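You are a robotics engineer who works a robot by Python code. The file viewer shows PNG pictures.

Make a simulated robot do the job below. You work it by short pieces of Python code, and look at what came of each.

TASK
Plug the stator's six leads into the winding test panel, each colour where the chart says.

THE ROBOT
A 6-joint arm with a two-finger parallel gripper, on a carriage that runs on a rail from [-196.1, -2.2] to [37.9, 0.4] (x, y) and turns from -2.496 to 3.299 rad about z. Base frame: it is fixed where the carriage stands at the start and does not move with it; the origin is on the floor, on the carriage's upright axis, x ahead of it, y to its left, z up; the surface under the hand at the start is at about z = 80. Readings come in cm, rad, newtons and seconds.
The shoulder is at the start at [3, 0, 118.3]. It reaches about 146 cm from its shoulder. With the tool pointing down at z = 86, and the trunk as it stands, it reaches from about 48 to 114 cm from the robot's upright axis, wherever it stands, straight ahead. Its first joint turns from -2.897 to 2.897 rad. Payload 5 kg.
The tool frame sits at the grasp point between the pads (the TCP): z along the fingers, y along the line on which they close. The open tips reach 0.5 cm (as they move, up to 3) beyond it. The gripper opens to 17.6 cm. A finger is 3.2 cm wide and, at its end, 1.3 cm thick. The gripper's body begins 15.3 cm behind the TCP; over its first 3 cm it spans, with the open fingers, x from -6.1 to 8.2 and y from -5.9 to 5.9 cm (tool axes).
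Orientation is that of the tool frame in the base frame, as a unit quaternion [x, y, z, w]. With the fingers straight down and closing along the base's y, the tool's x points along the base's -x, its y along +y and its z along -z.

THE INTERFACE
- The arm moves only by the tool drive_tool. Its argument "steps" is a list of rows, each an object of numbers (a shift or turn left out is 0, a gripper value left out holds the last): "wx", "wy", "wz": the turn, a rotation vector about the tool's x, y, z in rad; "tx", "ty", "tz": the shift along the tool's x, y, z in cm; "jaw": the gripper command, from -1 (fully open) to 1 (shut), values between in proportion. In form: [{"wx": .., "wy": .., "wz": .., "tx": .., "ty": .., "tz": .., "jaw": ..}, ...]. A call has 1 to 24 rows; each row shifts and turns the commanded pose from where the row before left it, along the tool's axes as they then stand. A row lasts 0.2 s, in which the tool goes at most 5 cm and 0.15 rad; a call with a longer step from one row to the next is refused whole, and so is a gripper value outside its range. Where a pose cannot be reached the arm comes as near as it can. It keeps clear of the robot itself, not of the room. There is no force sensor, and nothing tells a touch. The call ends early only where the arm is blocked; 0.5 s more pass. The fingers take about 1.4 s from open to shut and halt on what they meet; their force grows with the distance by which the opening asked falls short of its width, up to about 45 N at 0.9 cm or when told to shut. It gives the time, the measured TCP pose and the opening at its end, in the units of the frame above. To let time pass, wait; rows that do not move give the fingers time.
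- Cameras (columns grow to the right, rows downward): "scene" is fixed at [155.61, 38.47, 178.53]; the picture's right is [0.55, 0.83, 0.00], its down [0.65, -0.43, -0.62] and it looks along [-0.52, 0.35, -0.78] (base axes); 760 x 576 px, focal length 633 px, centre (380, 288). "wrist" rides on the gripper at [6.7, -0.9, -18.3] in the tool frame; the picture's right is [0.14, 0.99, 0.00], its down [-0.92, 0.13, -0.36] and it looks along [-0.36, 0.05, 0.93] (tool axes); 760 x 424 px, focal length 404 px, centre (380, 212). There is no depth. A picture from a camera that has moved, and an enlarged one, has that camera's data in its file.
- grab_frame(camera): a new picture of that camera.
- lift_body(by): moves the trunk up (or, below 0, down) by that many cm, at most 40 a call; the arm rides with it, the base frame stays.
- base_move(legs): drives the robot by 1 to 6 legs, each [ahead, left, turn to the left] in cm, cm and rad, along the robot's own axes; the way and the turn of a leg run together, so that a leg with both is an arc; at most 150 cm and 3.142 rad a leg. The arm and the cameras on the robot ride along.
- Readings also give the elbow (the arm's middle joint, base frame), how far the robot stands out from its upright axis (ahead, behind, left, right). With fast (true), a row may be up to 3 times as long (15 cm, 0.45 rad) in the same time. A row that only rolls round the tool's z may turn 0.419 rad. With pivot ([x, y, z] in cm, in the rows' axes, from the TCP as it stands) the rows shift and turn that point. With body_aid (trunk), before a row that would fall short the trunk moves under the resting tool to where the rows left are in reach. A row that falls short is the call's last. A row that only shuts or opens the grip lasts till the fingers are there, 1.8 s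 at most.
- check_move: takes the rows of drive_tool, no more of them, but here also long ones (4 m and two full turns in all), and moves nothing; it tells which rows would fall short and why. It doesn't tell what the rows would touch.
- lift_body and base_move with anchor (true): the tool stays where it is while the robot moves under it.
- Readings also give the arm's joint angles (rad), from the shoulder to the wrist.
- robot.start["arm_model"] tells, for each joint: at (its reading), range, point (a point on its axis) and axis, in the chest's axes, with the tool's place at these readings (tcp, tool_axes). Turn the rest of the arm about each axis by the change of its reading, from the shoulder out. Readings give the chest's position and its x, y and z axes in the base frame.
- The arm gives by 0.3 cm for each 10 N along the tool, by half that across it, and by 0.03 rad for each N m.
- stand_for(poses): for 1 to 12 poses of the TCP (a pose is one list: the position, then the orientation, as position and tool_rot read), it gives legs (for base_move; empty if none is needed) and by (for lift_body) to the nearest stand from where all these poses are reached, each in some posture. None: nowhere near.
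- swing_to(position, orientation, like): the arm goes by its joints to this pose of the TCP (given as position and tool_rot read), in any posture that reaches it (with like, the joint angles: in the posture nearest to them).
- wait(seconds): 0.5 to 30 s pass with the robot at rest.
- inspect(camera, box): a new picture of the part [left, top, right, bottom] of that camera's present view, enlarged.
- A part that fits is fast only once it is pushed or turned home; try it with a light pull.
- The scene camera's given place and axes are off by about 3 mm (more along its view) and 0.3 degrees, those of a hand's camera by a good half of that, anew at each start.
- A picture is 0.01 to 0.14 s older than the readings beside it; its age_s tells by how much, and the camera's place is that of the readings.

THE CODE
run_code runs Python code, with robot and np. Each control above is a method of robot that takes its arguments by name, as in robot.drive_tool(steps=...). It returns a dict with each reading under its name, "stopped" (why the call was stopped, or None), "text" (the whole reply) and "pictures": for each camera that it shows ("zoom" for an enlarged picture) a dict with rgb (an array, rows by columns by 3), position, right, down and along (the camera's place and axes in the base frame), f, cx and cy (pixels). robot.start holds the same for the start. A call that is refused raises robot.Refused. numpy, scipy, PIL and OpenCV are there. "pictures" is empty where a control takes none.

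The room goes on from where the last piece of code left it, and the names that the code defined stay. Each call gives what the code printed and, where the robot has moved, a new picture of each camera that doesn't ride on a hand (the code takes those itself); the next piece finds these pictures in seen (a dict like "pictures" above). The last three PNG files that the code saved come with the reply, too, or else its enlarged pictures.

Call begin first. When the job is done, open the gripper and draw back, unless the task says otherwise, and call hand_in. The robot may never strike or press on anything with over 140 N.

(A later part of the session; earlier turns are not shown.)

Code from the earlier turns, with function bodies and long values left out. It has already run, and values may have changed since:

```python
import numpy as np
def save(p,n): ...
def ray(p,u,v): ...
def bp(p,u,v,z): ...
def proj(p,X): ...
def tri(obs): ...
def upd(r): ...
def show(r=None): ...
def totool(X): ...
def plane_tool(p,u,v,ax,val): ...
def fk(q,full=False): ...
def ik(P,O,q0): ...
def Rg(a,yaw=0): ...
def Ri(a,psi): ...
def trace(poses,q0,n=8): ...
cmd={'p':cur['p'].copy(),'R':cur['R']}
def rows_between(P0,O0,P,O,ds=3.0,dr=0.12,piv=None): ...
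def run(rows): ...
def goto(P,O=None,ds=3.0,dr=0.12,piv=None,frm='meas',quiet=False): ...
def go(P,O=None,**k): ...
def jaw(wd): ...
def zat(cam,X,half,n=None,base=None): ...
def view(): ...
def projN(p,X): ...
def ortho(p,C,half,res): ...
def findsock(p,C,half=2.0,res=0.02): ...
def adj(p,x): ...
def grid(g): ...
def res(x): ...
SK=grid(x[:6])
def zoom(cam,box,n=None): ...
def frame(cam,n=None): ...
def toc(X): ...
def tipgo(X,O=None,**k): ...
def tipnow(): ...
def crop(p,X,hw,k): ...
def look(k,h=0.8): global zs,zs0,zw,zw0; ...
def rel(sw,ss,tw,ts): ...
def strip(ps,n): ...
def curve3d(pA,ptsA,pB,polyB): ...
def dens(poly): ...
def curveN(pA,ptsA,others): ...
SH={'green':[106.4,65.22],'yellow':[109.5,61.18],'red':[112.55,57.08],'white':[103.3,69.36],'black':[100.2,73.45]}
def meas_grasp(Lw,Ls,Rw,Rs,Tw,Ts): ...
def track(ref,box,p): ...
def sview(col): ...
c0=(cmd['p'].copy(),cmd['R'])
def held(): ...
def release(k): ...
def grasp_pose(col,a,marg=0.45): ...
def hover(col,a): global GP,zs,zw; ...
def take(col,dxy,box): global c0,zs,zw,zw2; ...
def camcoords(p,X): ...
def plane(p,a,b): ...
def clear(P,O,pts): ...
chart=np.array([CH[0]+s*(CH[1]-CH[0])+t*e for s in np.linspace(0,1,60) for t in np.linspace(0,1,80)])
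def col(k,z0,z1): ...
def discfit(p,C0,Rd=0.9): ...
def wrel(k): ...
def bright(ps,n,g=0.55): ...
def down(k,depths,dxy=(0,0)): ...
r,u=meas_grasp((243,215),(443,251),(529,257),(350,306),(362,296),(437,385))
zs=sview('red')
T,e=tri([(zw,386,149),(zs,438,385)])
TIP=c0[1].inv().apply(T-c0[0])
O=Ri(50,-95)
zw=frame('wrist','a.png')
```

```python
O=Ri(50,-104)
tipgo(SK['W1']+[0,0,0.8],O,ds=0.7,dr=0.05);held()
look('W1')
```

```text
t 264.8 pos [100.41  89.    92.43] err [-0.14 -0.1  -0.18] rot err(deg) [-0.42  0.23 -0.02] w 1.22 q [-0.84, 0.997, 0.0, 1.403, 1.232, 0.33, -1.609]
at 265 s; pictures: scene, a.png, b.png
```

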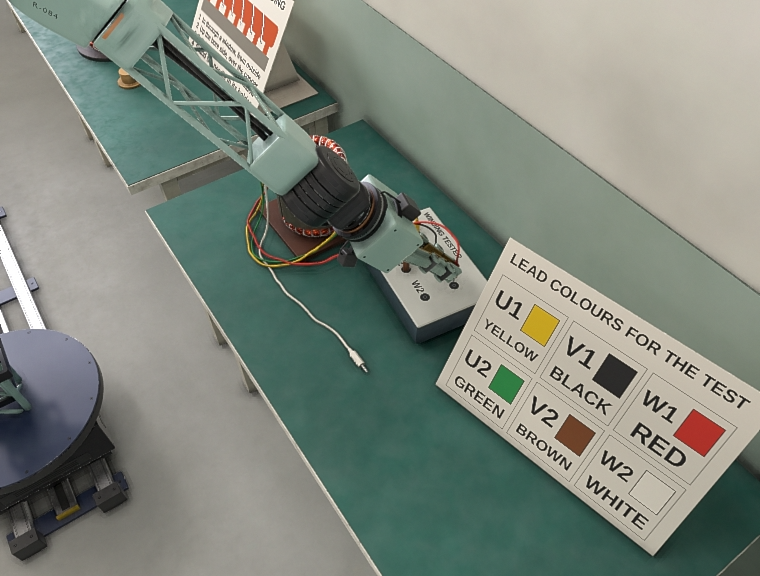

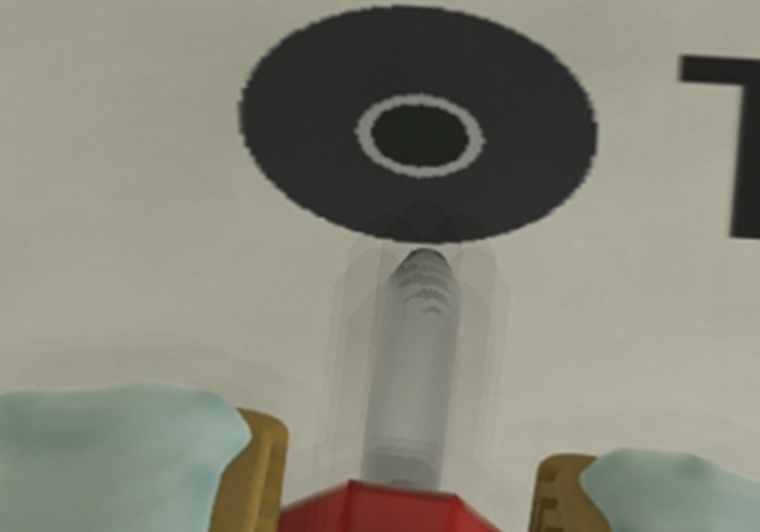

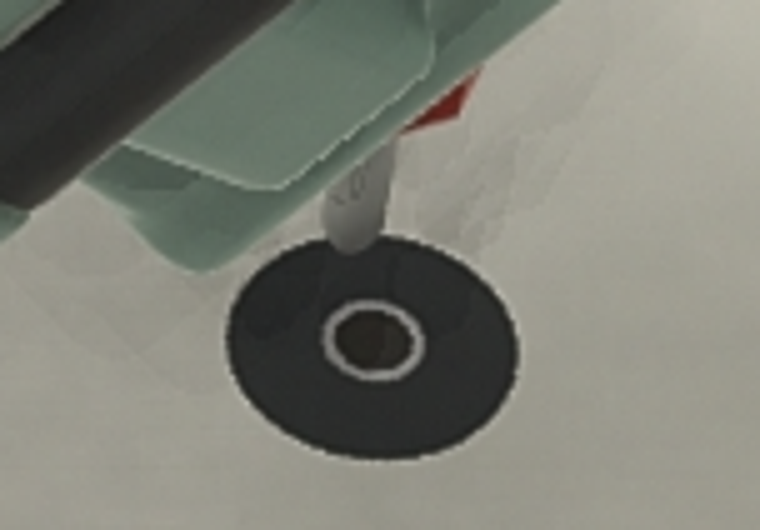

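```python
d=rel((420,135),(373,339),(426,259),(352,243))
Cd=discfit(zw0,SK['W1']);TC=camcoords(zw0,Cd+[0,0,0.04]+d)
go(cmd['p']-d+[0,0,0.35],ds=0.25);held()
look('W1',0.5);d=wrel('W1')
```

```text
sock [100.99  91.61  85.87] [array([1.1, 2.1]), array([-0.5,  1.8])] tip [100.86  91.44  86.82] [array([0.7, 1.2]), array([-0.3,  1.1])] rel [-0.13 -0.17  0.95]
disc [100.91  91.17  86.2 ] 179 med res 0.0021
t 265.6 pos [100.66  89.13  91.93] err [-0.02 -0.14 -0.08] rot err(deg) [-0.09 -0.02  0.07] w 1.22 q [-0.838, 1.005, 0.0, 1.401, 1.265, 0.328, -1.646]
disc [101.02  91.19  86.33] 178 med res 0.0025
rel [ 0.11 -0.02  0.31] tip px [363.03 252.56]
at 266 s; pictures: scene, a.png, b.png
```

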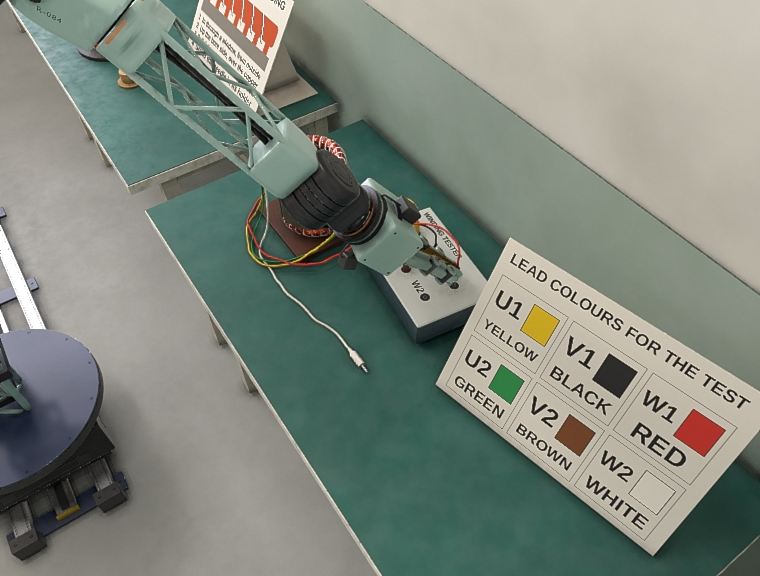

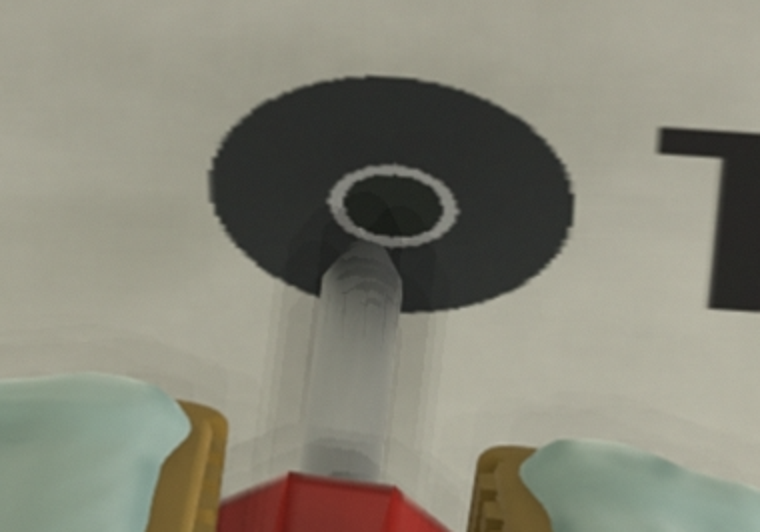

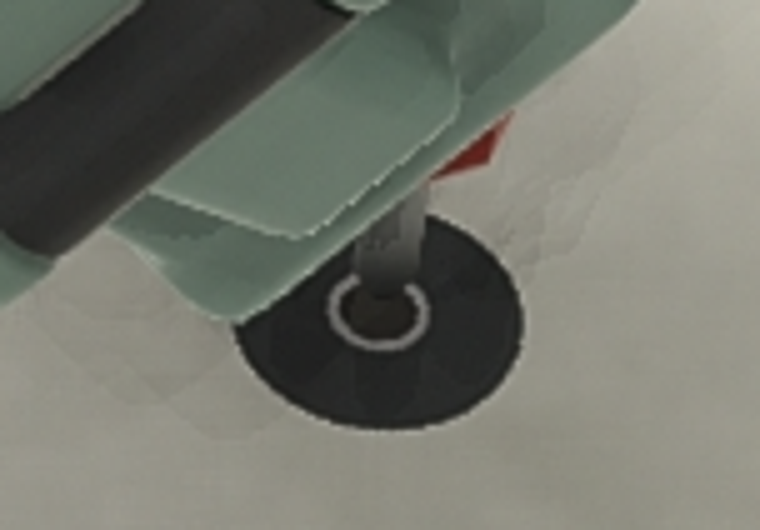

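```python
z0=cmd['p'][2]-d[2]
down('W1',[0.0,0.5,1.2],-0.7*d[:2])
```

```text
t 266.3 pos [100.66  89.17  91.68] err [ 0.06 -0.12 -0.01] rot err(deg) [-0.09 -0.02  0.07] w 1.22 q [-0.838, 1.007, 0.0, 1.401, 1.274, 0.326, -1.653]
t 267.4 pos [100.55  89.26  91.24] err [-0.05 -0.03  0.05] rot err(deg) [-0.    0.05  0.1 ] w 1.22 q [-0.838, 1.014, 0.0, 1.4, 1.292, 0.326, -1.67]
t 268.7 pos [100.45  89.22  90.49] err [-0.15 -0.07 -0.  ] rot err(deg) [-0.    0.05  0.1 ] w 1.22 q [-0.838, 1.021, 0.0, 1.401, 1.318, 0.323, -1.698]
at 269 s; pictures: scene, c.png
```

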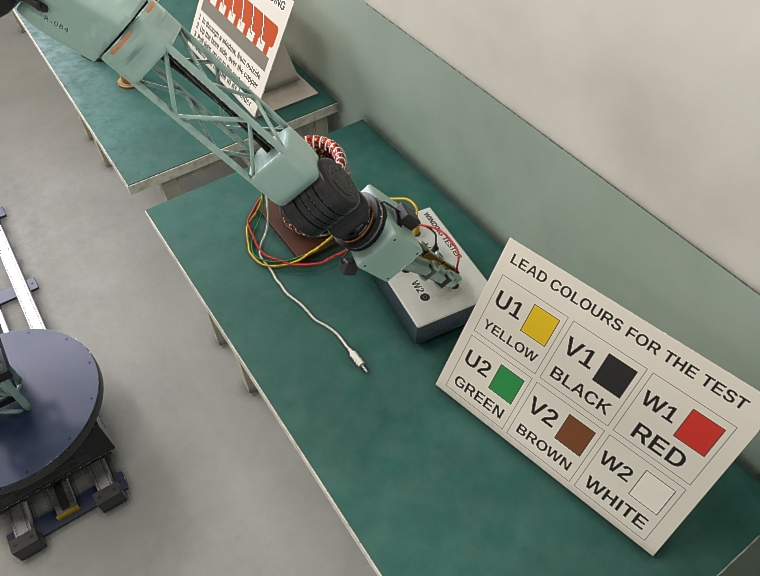

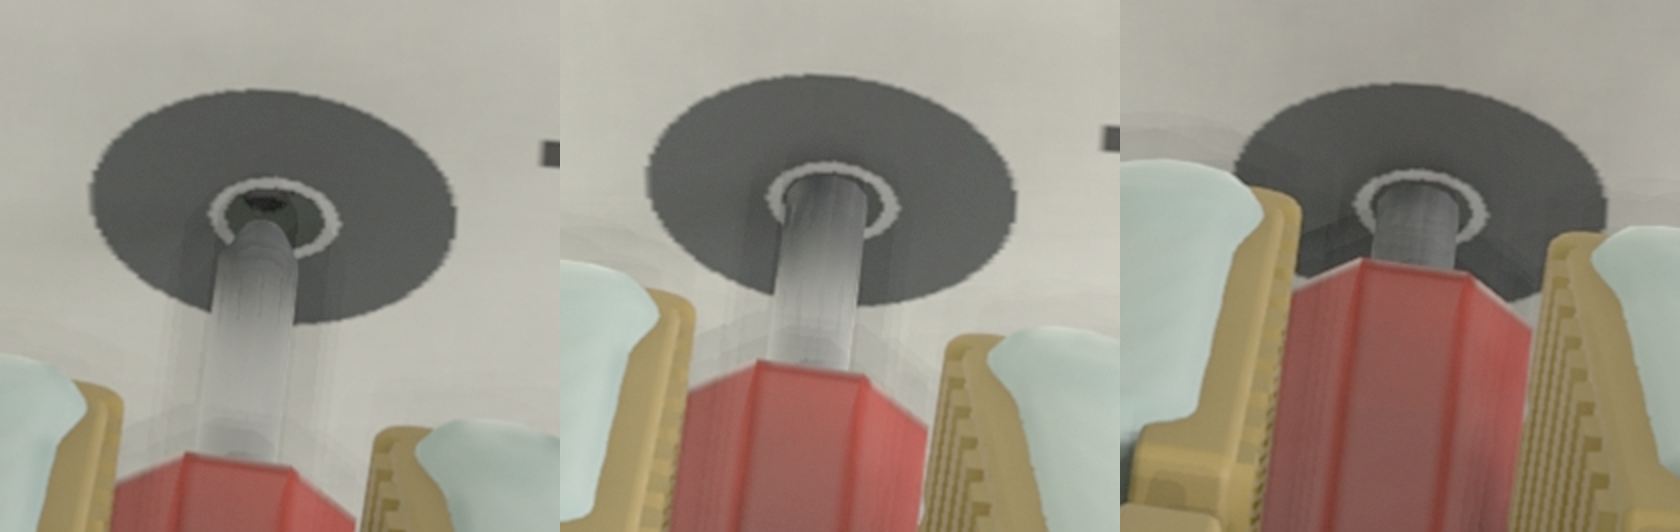

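```python
down('W1',[2.0,2.45,2.7])
```

```text
t 270.0 pos [100.51  89.25  90.15] err [-0.09 -0.04  0.46] rot err(deg) [ 0.39 -0.11  0.15] w 1.22 q [-0.838, 1.026, 0.0, 1.405, 1.36, 0.325, -1.742]
t 270.8 pos [100.53  89.14  89.68] err [-0.07 -0.15  0.44] rot err(deg) [ 0.39 -0.11  0.15] w 1.22 q [-0.838, 1.031, 0.0, 1.403, 1.372, 0.323, -1.754]
t 271.4 pos [100.53  89.13  89.67] err [-0.07 -0.16  0.68] rot err(deg) [ 0.57 -0.16  0.23] w 1.22 q [-0.838, 1.031, 0.0, 1.405, 1.388, 0.323, -1.772]
at 271 s; pictures: scene, c.png
```

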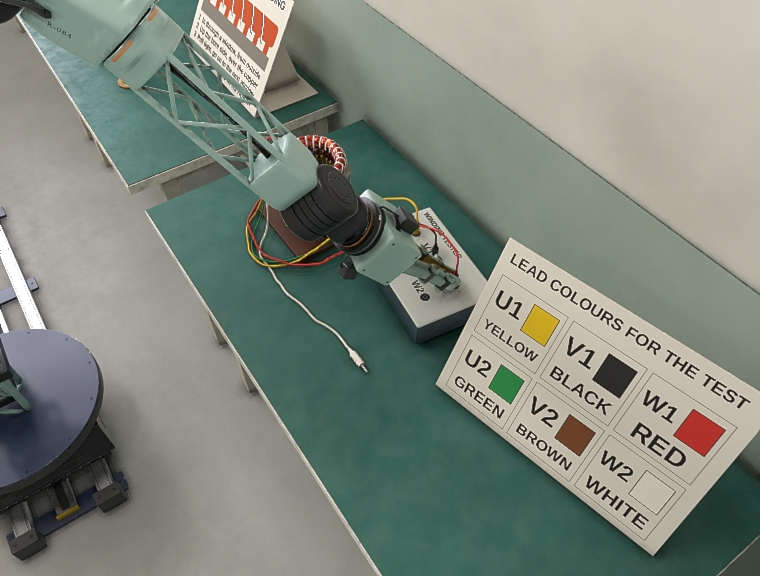

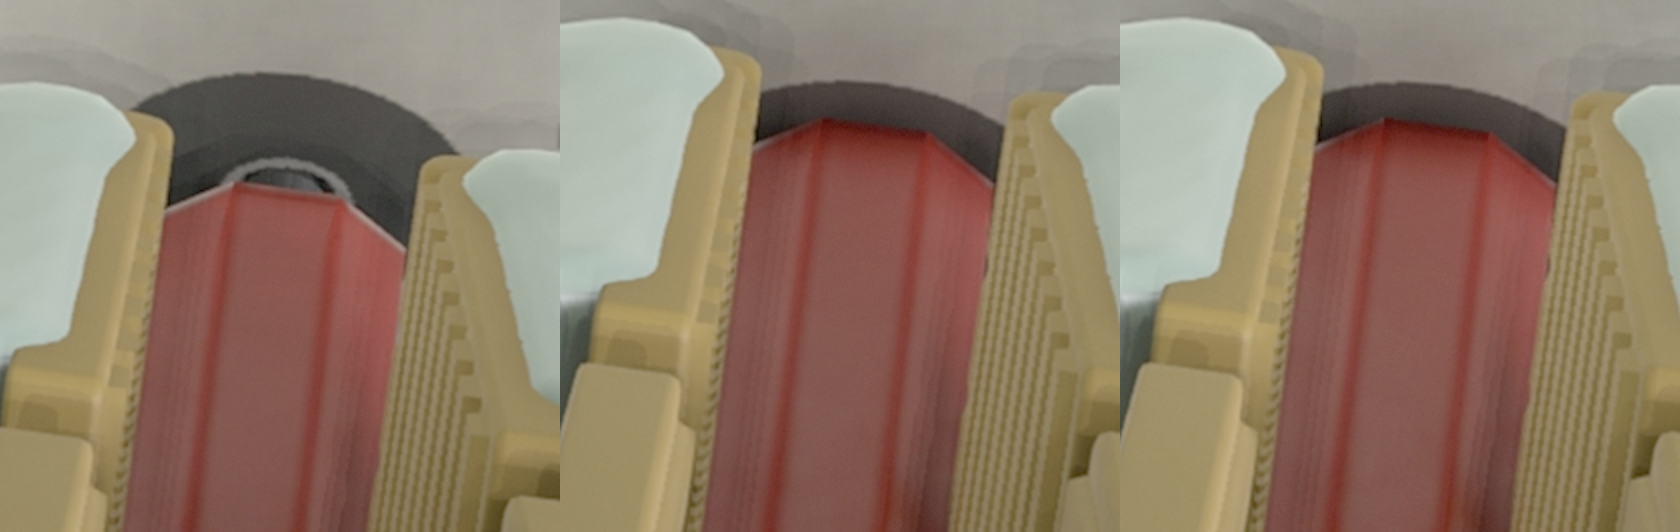

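```python
down('W1',[1.65,2.3,2.0])
release('W1')
go(cmd['p']+[0,-6,5],Ri(50,-90),ds=2)
go([100,66,104],Rg(0,-20))
zoom('scene',[230,120,490,380],'b.png');
```

```text
t 273.1 pos [100.57  89.17  89.79] err [-0.03 -0.12 -0.25] rot err(deg) [-0.51  0.11  0.1 ] w 1.22 q [-0.84, 1.03, 0.0, 1.393, 1.29, 0.321, -1.672]
t 274.0 pos [100.58  89.16  89.76] err [-0.02 -0.13  0.37] rot err(deg) [0.36 0.   0.09] w 1.22 q [-0.838, 1.03, 0.0, 1.401, 1.36, 0.321, -1.74]
t 274.8 pos [100.58  89.18  89.78] err [-0.02 -0.11  0.09] rot err(deg) [-0.25  0.13  0.2 ] w 1.22 q [-0.84, 1.03, 0.0, 1.395, 1.304, 0.323, -1.686]
width 2.64 None
t 276.7 pos [100.24  87.37  91.86] err [ 0.11 -0.05 -0.13] rot err(deg) [-0.01 -0.01  0.25] w 2.66 q [-0.829, 0.986, 0.0, 1.454, 1.36, 0.325, -1.752]
t 278.5 pos [98.37 81.04 99.8 ] err [-0.21 -0.14  0.15] rot err(deg) [-0.01 -0.01  0.25] w 2.66 q [-0.792, 0.836, 0.0, 1.609, 1.367, 0.346, -1.789]
t 279.7 pos [ 98.58  75.22 104.74] err [0.   0.04 0.09] rot err(deg) [-0.05 -0.16  0.2 ] w 2.66 q [-0.695, 0.778, 0.0, 1.609, 1.136, 0.578, -1.82]
t 282.5 pos [100.03  66.07 104.03] err [0.03 0.07 0.03] rot err(deg) [0.17 0.32 0.42] w 2.66 q [-0.784, 0.84, 0.0, 1.286, 0.003, 1.018, -2.026]
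at 282 s; pictures: scene, c.png, a.png, b.png
```

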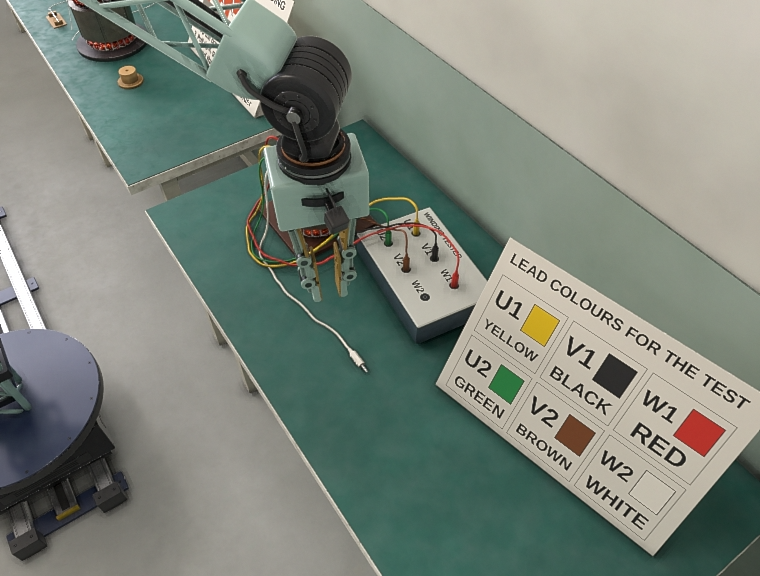

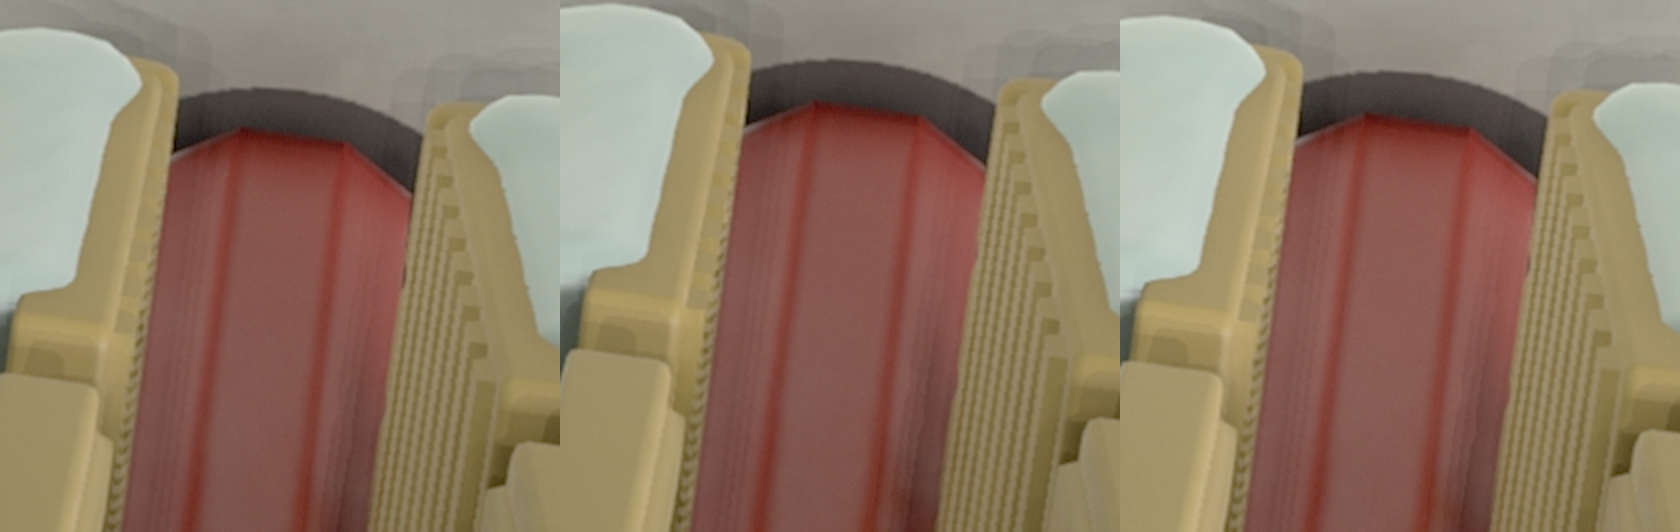

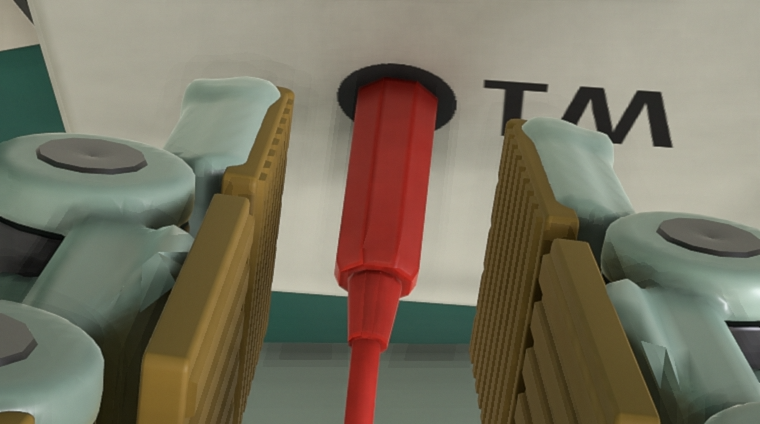

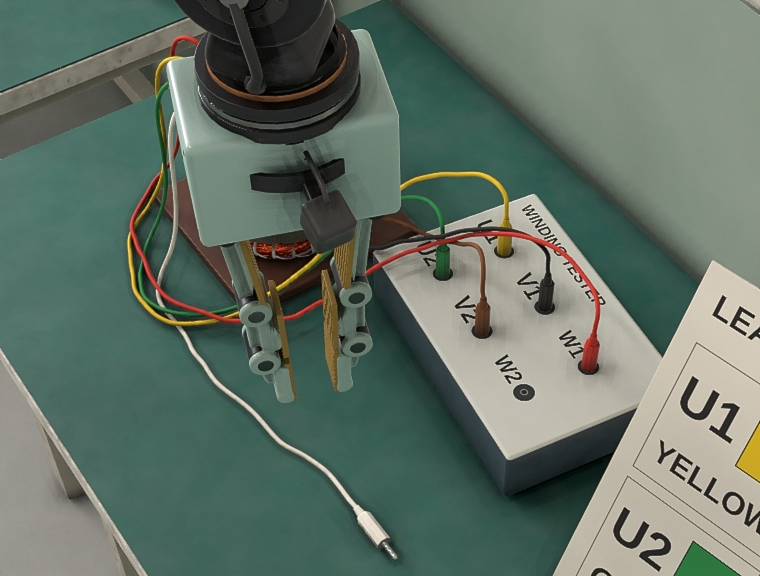

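```python
zs=sview('white');save(zs,'a.png')
```

```text
at 282 s; pictures: a.png
```

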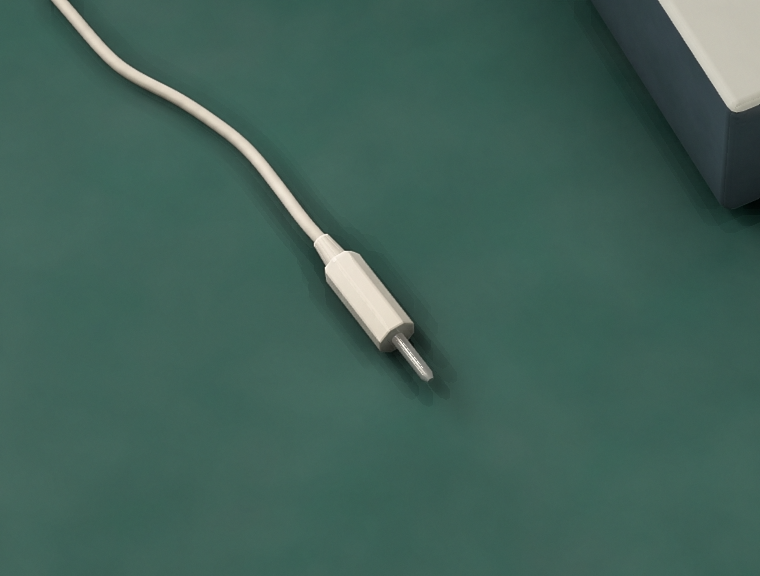

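```python
print([bp(zs,*q,80.6) for q in [(322,241),(396,337),(429,377)]])
s_=bp(zs,396,337,80.6);SH['white']=[s_[0]+0.03,s_[1]-0.05]
jaw(2.3)
go([101,69,97],Rg(35))
hover('white',42)
```

```text
[array([99.11, 69.26, 80.6 ]), array([103.28,  69.29,  80.6 ]), array([105.  ,  69.36,  80.6 ])]
width 2.35 None
t 284.9 pos [101.07  68.95  97.09] err [ 0.07 -0.05  0.09] rot err(deg) [-0.07  0.34 -0.14] w 2.35 q [-0.962, 0.838, 0.0, 1.627, -1.059, 0.56, -1.299]
[99.76 69.39 82.93]
t 285.9 pos [99.79 69.53 88.99] err [0.03 0.14 0.06] rot err(deg) [-0.15  0.06  0.07] w 2.35 q [-1.007, 0.944, 0.0, 1.689, -1.487, 0.597, -0.815]
t 287.2 pos [99.65 69.15 84.37] err [-0.11 -0.24 -0.06] rot err(deg) [-0.04  0.06  0.11] w 2.35 q [-1.007, 1.0, 0.0, 1.686, -1.567, 0.595, -0.719]
at 287 s; pictures: scene, a.png, b.png
```

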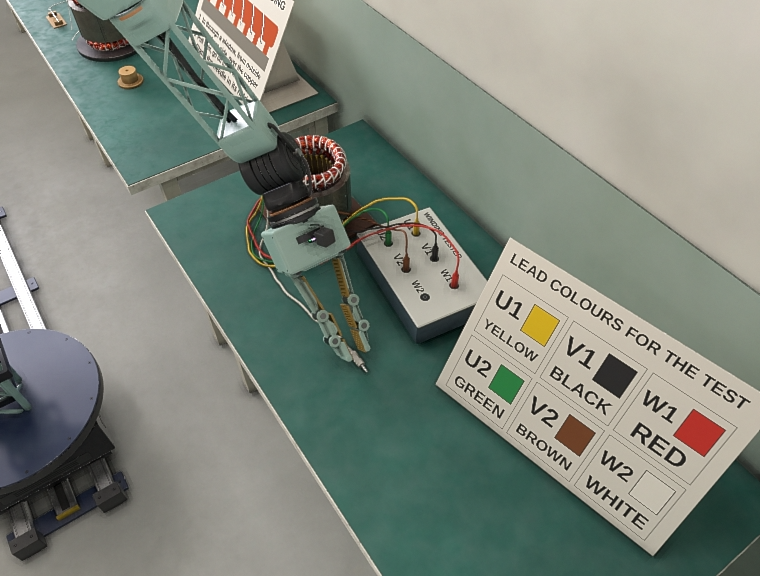

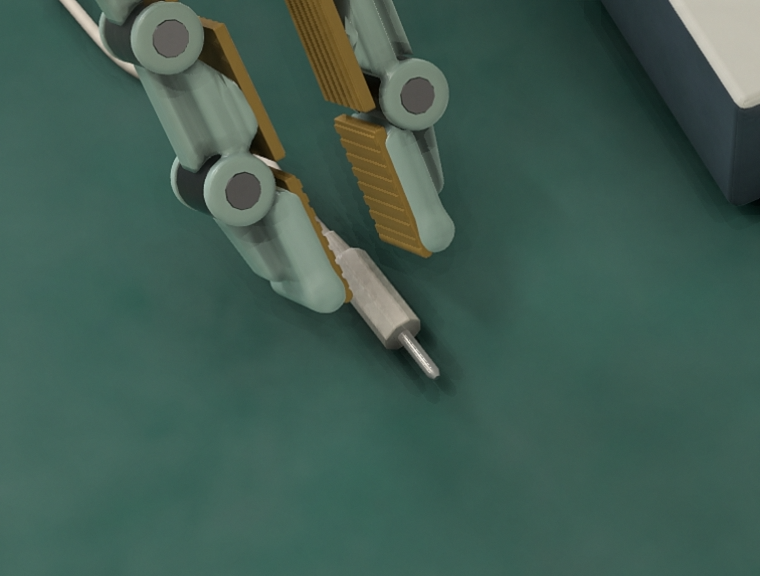

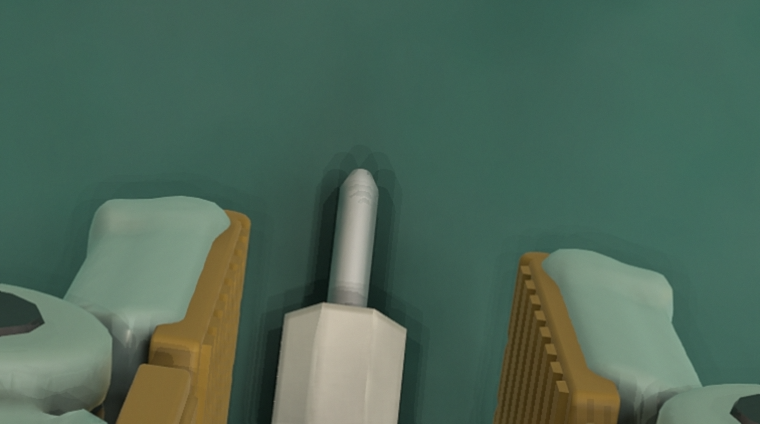

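```python
r,u=meas_grasp((249,217),(428,255),(522,256),(350,299),(361,172),(436,375))
take('white',(np.clip(-2.22-u[0],-.4,.4),-0.8*r[1]),(215,162,271,218))
```

```text
[102.94  70.5   83.48] [102.93  67.92  83.37] [105.09  69.42  80.69] [array([0.2, 0.1]), array([ 0.1, -0. ])] [array([12.3,  6.8]), array([ 4.2, -1. ])] [array([7.1, 3.6]), array([ 2.6, -0.9])] lower corner rel tip [-4.54 -0.2   0.59] upper [-2.16 -0.2   2.73]
t 288.2 pos [99.53 69.52 83.6 ] err [-0.17 -0.04  0.17] rot err(deg) [-0.04  0.06  0.11] w 2.35 q [-1.011, 1.014, 0.0, 1.679, -1.573, 0.595, -0.71]
  z 83.43 (array([9.03, 9.37]), 0.98)
t 288.7 pos [99.64 69.58 83.26] err [-0.06  0.02  0.  ] rot err(deg) [-0.04  0.06  0.11] w 2.35 q [-1.011, 1.016, 0.0, 1.679, -1.576, 0.595, -0.705]
  z 83.26 (array([ 7.79, 14.62]), 0.97)
t 289.2 pos [99.7  69.49 83.22] err [-0.   -0.07  0.13] rot err(deg) [0.02 0.31 0.25] w 2.35 q [-1.009, 1.018, 0.0, 1.677, -1.58, 0.593, -0.703]
  z 83.09 (array([ 8.2 , 18.43]), 0.96)
t 289.6 pos [99.7  69.49 83.22] err [-0.   -0.07  0.3 ] rot err(deg) [0.07 0.27 0.15] w 2.35 q [-1.009, 1.019, 0.0, 1.679, -1.581, 0.593, -0.7]
  z 82.92 (array([ 8.15, 18.47]), 0.95)
t 290.0 pos [99.69 69.49 83.21] err [-0.01 -0.07  0.46] rot err(deg) [0.17 0.16 0.19] w 2.35 q [-1.011, 1.019, 0.0, 1.677, -1.583, 0.597, -0.696]
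  z 82.75 (array([ 7.96, 18.24]), 0.96)
width 1.19 None
t 292.4 pos [99.46 69.43 84.74] err [-0.04 -0.13 -0.01] rot err(deg) [-0.34  0.06  0.24] w 1.19 q [-1.012, 0.998, 0.0, 1.682, -1.552, 0.6, -0.735]
at 292 s; pictures: scene, a.png, b.png, c.png
```

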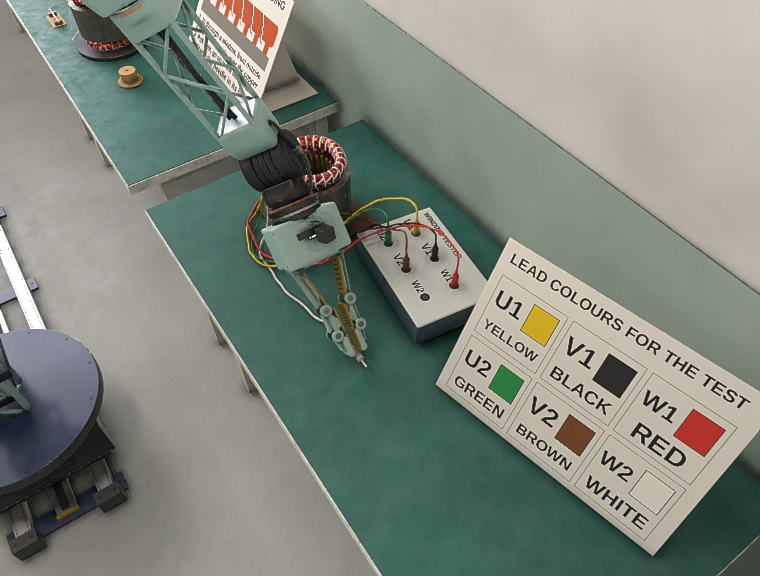

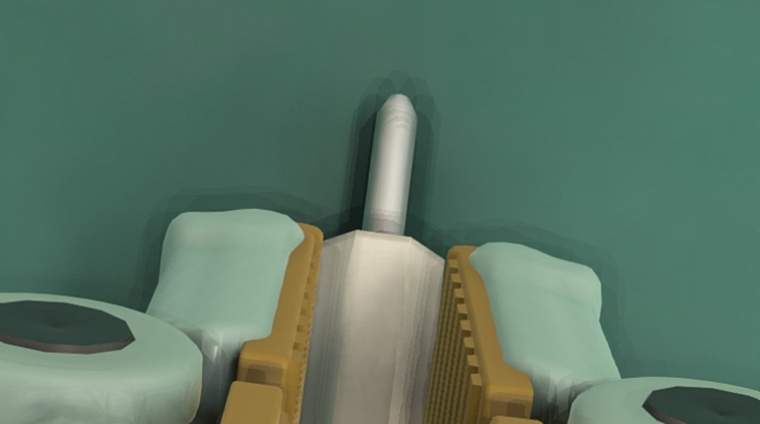

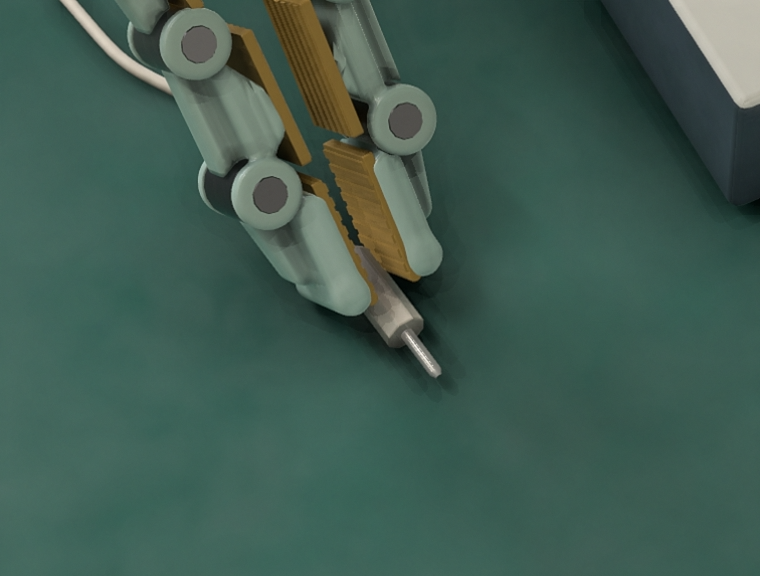

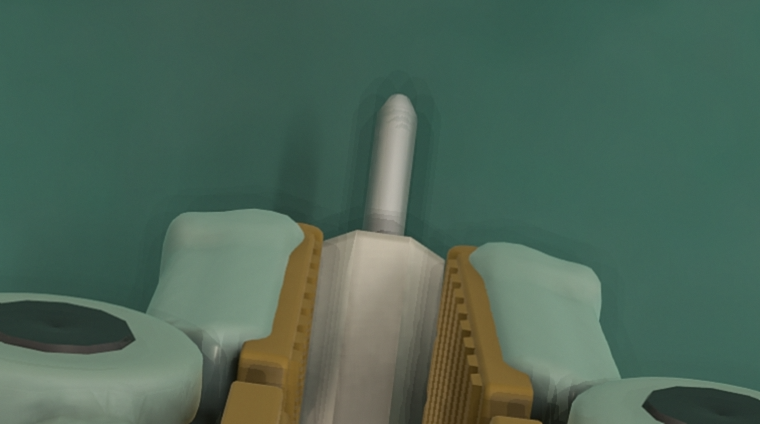

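```python
T,e=tri([(zw,399,97),(zs,438,374)]);TIP=c0[1].inv().apply(T-c0[0]);print(T,e,TIP)
go(cmd['p']+[-2,0,10],ds=1.5);held()
tipgo([98,71,91],Rg(0),dr=0.1);held()
O=Ri(42,-104)
tipgo([98,77,90],Ri(42,-95),dr=0.1);held()
tipgo(SK['W2']+[0,-2,2.5],O,ds=1.2,dr=0.06);held()
tipgo(SK['W2']+[0,0,0.8],O,ds=0.8);held()
look('W2');zoom('scene',[230,120,490,380],'c.png');
```

```text
[105.04  69.51  80.59] [array([6.8, 3.6]), array([ 2.4, -0.8])] [2.41 0.05 5.54]
t 294.8 pos [97.54 69.63 94.9 ] err [0.04 0.07 0.15] rot err(deg) [-0.34  0.06  0.24] w 1.19 q [-1.033, 0.862, 0.0, 1.721, -1.396, 0.621, -0.902]
t 296.8 pos [95.6  71.13 96.5 ] err [ 0.01  0.08 -0.04] rot err(deg) [-0.57  0.23  0.11] w 1.19 q [-0.857, 0.915, 0.0, 1.299, -0.003, 0.939, -2.29]
t 301.8 pos [97.79 74.63 95.51] err [-0.04  0.13  0.02] rot err(deg) [-0.27  0.05  0.14] w 1.19 q [-0.679, 0.873, 0.0, 1.752, 1.77, 0.581, -2.428]
t 303.5 pos [99.67 80.87 93.87] err [-0.07 -0.01 -0.13] rot err(deg) [-0.24  0.29  0.24] w 1.19 q [-0.757, 0.922, 0.0, 1.667, 1.965, 0.459, -2.419]
t 304.7 pos [99.74 82.89 92.3 ] err [0.   0.01 0.  ] rot err(deg) [0.05 0.24 0.06] w 1.19 q [-0.775, 0.955, 0.0, 1.634, 2.002, 0.452, -2.436]
at 305 s; pictures: scene, a.png, b.png, c.png
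```

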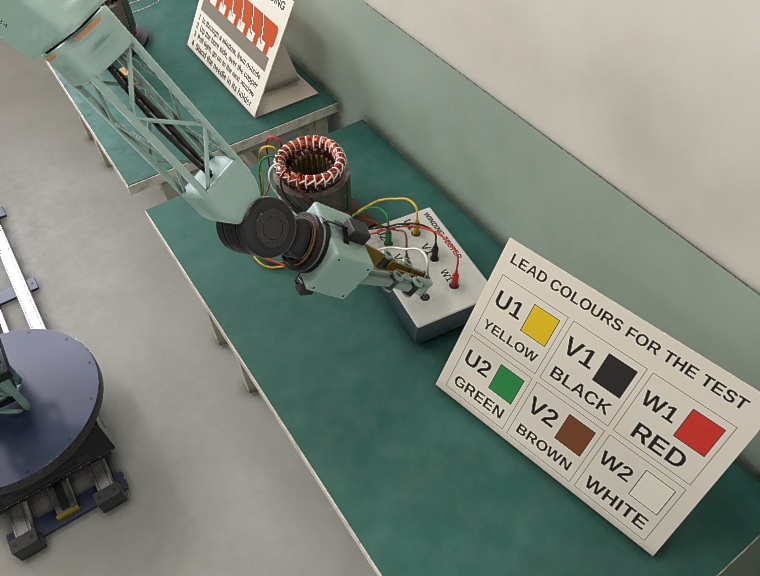

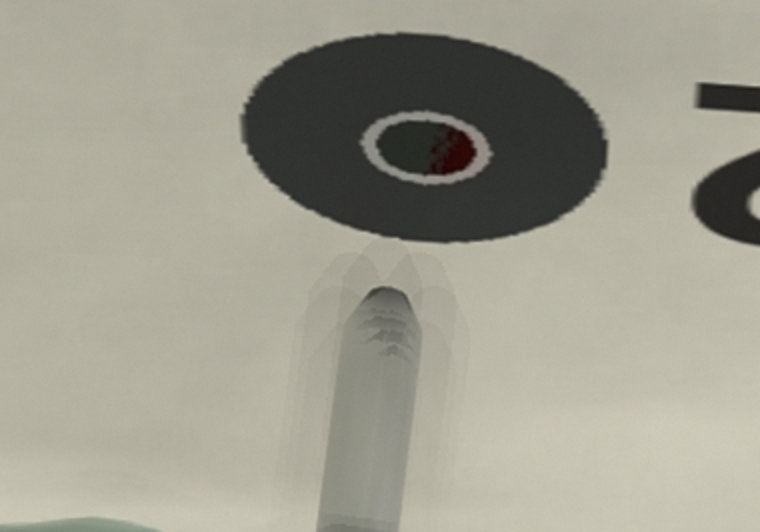

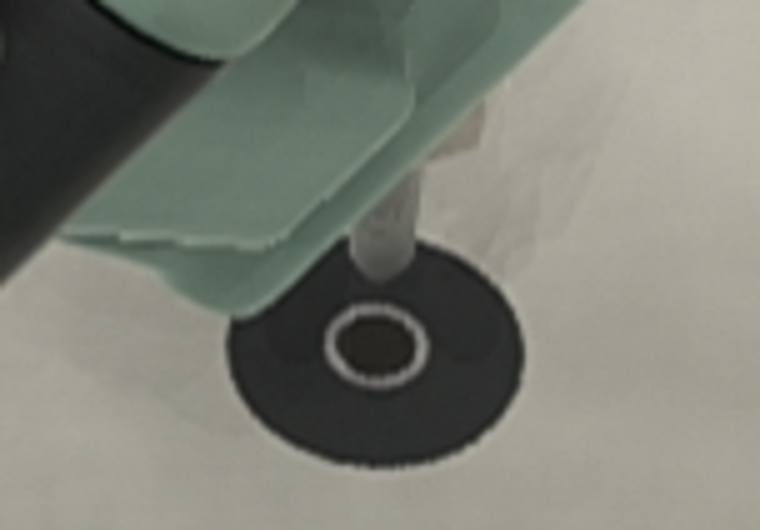

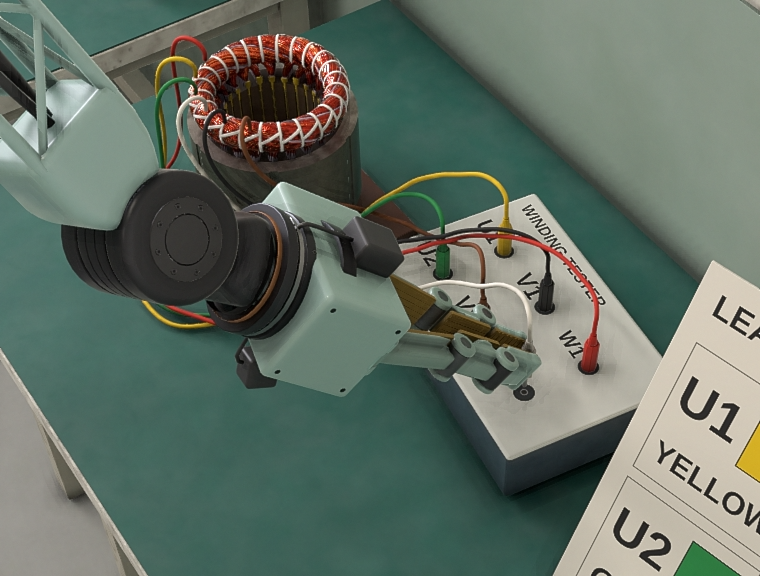

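```python
d=rel((426,147),(377,345),(386,296),(381,271))
Cd=discfit(zw0,SK['W2']);TC=camcoords(zw0,Cd+[0,0,0.04]+d)
go(cmd['p']-d+[0,0,0.35],ds=0.25);held()
look('W2',0.5);d=wrel('W2')
```

```text
sock [100.2   85.41  85.99] [array([ -7.2, -10. ]), array([ 1.1, -9.8])] tip [100.3   85.3   86.92] [array([ -7.9, -10.7]), array([  1. , -10.6])] rel [ 0.1  -0.11  0.93]
disc [100.1   85.06  86.25] 180 med res 0.0019
t 305.7 pos [99.67 82.94 91.77] err [ 0.04 -0.04  0.05] rot err(deg) [ 0.15  0.19 -0.05] w 1.19 q [-0.777, 0.96, 0.0, 1.637, 2.025, 0.456, -2.461]
disc [100.15  85.14  86.26] 171 med res 0.0017
rel [-0.04 -0.01  0.34] tip px [410.77 270.11]
at 306 s; pictures: scene, a.png, b.png
```

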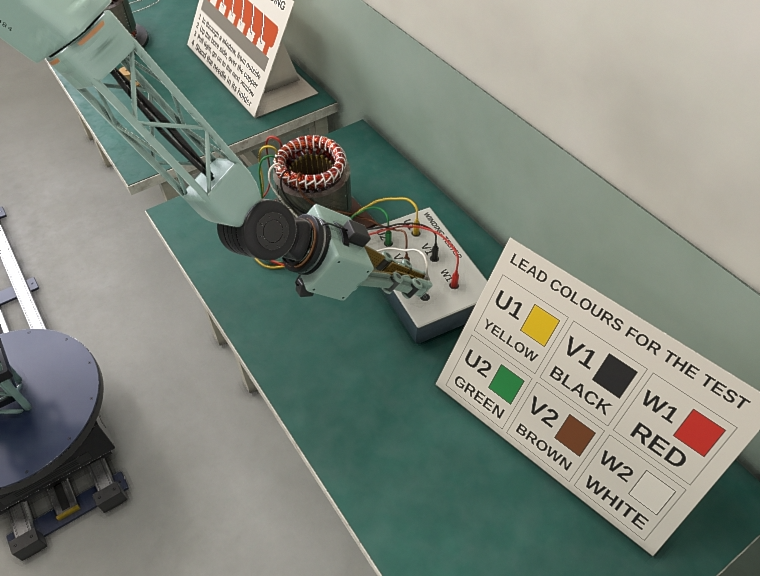

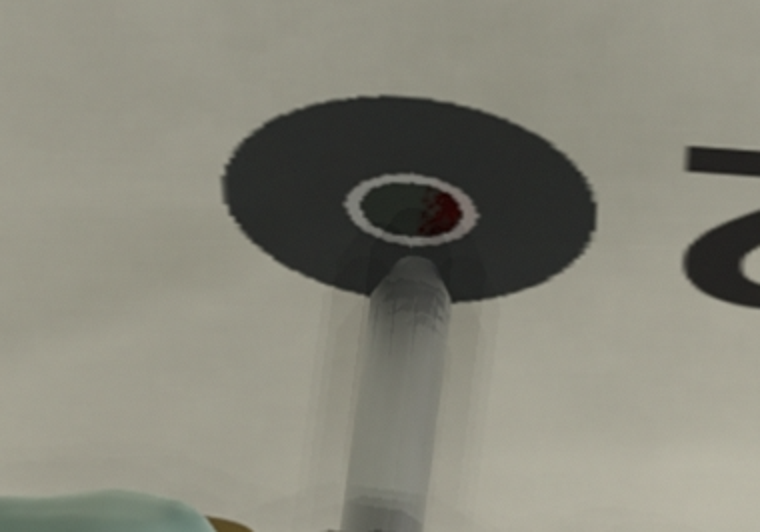

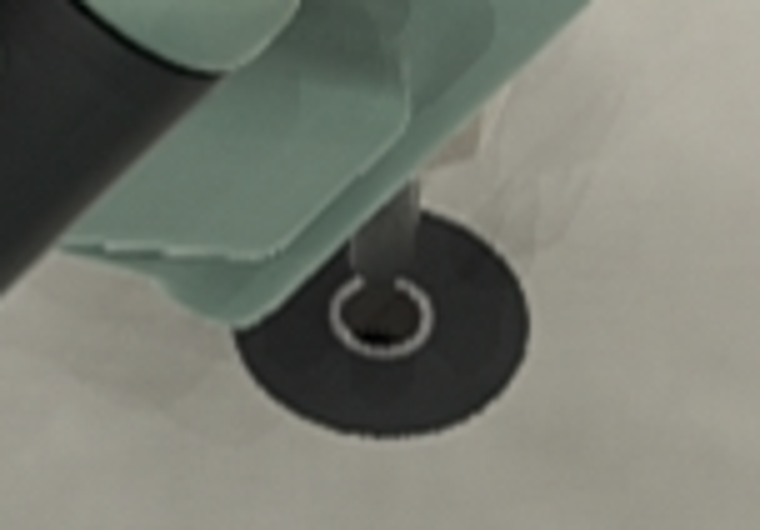

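```python
z0=cmd['p'][2]-d[2]
down('W2',[0.05,0.5,1.2],-0.5*d[:2])
```

```text
t 306.5 pos [99.61 82.97 91.31] err [-0.04 -0.02 -0.02] rot err(deg) [0.05 0.24 0.06] w 1.19 q [-0.777, 0.967, 0.0, 1.632, 2.028, 0.457, -2.464]
t 307.4 pos [99.82 82.85 90.84] err [ 0.17 -0.14 -0.04] rot err(deg) [0.05 0.24 0.06] w 1.19 q [-0.777, 0.972, 0.0, 1.632, 2.039, 0.461, -2.477]
t 308.7 pos [99.71 82.88 90.28] err [ 0.06 -0.11  0.1 ] rot err(deg) [ 0.29  0.17 -0.04] w 1.19 q [-0.775, 0.979, 0.0, 1.632, 2.053, 0.466, -2.491]
at 309 s; pictures: scene, c.png
```

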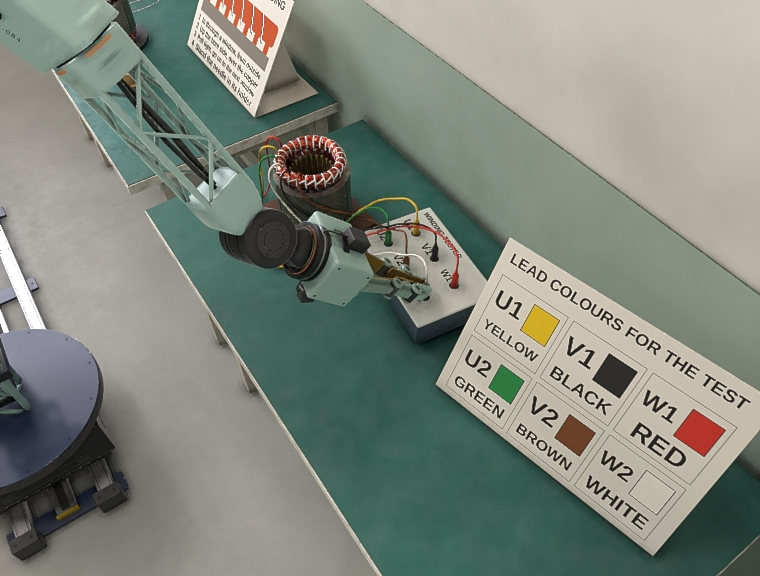

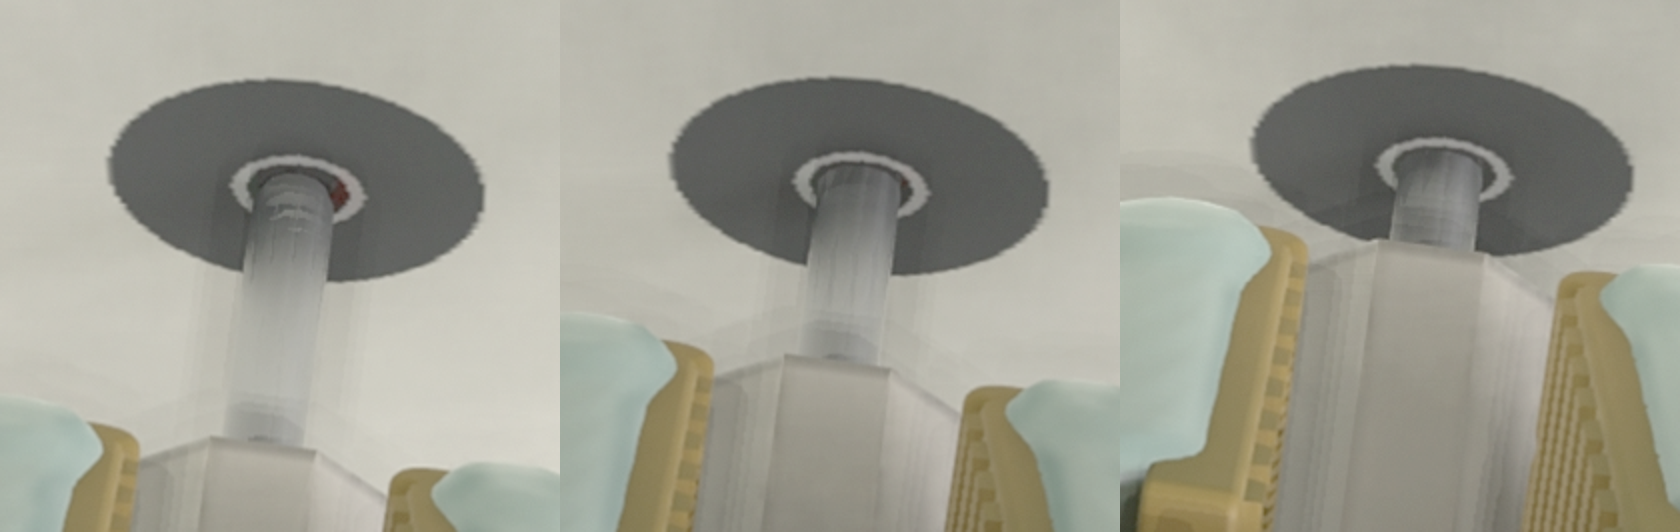

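```python
down('W2',[1.95,2.4,2.65])
```

```text
t 310.0 pos [99.66 82.82 89.93] err [ 0.01 -0.17  0.5 ] rot err(deg) [ 0.29  0.17 -0.04] w 1.19 q [-0.775, 0.984, 0.0, 1.63, 2.054, 0.468, -2.494]
t 310.8 pos [99.69 82.98 89.58] err [ 0.04 -0.01  0.6 ] rot err(deg) [0.55 0.18 0.06] w 1.19 q [-0.775, 0.991, 0.0, 1.63, 2.07, 0.473, -2.512]
t 311.4 pos [99.68 82.97 89.56] err [ 0.03 -0.02  0.83] rot err(deg) [0.73 0.13 0.14] w 1.19 q [-0.775, 0.991, 0.0, 1.632, 2.08, 0.478, -2.524]
at 311 s; pictures: scene, c.png
```

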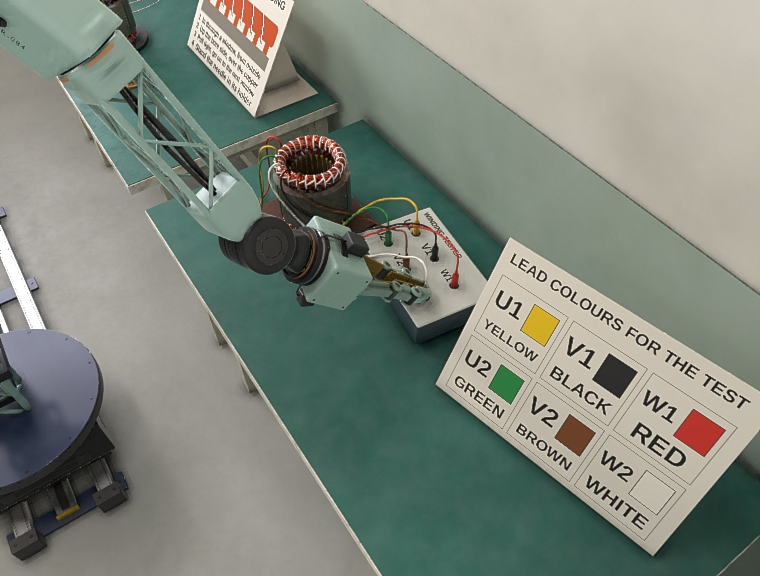

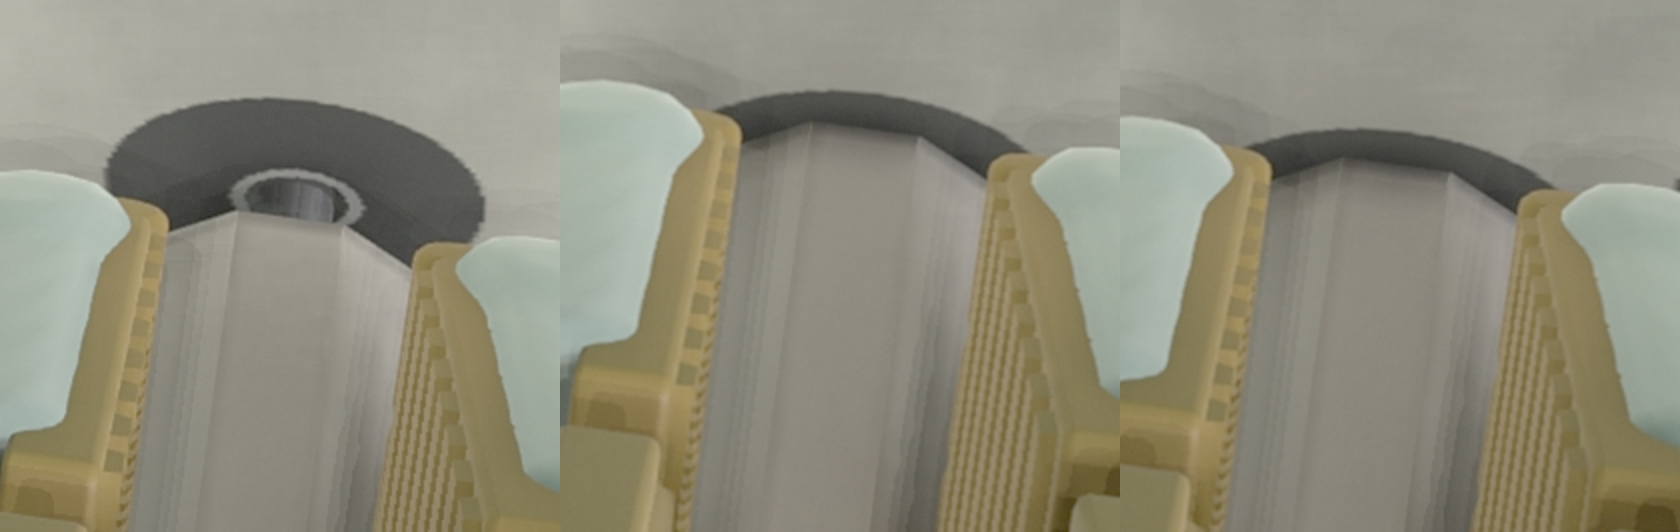

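```python
down('W2',[1.55,2.25,1.95])
jaw(2.6)
go(cmd['p']+cmd['R'].apply([0,0,-3]),ds=0.8)
go(cmd['p']+cmd['R'].apply([0,0,-10]),ds=1.5)
go([95,70,99],Ri(42,-92),ds=2)
jaw(17.5)
w=frame('wrist','a.png')
zat('wrist',[93.2,89,88],170,'b.png');
```

```text
t 313.3 pos [99.73 83.04 89.54] err [ 0.08  0.05 -0.29] rot err(deg) [-0.49  0.34 -0.01] w 1.19 q [-0.778, 0.986, 0.0, 1.623, 2.03, 0.454, -2.47]
t 314.4 pos [99.75 83.03 89.54] err [0.1  0.04 0.41] rot err(deg) [-0.48  0.69  0.41] w 1.19 q [-0.777, 0.99, 0.0, 1.618, 2.007, 0.456, -2.45]
t 314.9 pos [99.62 82.94 89.57] err [-0.03 -0.05  0.14] rot err(deg) [ 0.56 -0.02 -0.3 ] w 1.19 q [-0.777, 0.99, 0.0, 1.635, 2.087, 0.471, -2.525]
width 2.66 None
t 316.8 pos [99.08 80.68 91.57] err [-0.04 -0.14  0.13] rot err(deg) [0.19 0.23 0.07] w 2.66 q [-0.763, 0.946, 0.0, 1.686, 2.063, 0.478, -2.519]
t 318.6 pos [97.26 73.63 98.22] err [-0.06  0.02  0.09] rot err(deg) [0.11 0.16 0.03] w 2.66 q [-0.71, 0.808, 0.0, 1.843, 2.032, 0.51, -2.534]
t 319.7 pos [94.94 70.03 98.97] err [-0.06  0.03 -0.03] rot err(deg) [ 0.09  0.02 -0.03] w 2.66 q [-0.642, 0.792, 0.0, 1.859, 1.731, 0.632, -2.468]
width 17.51 None
at 321 s; pictures: scene, c.png, a.png, b.png
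```

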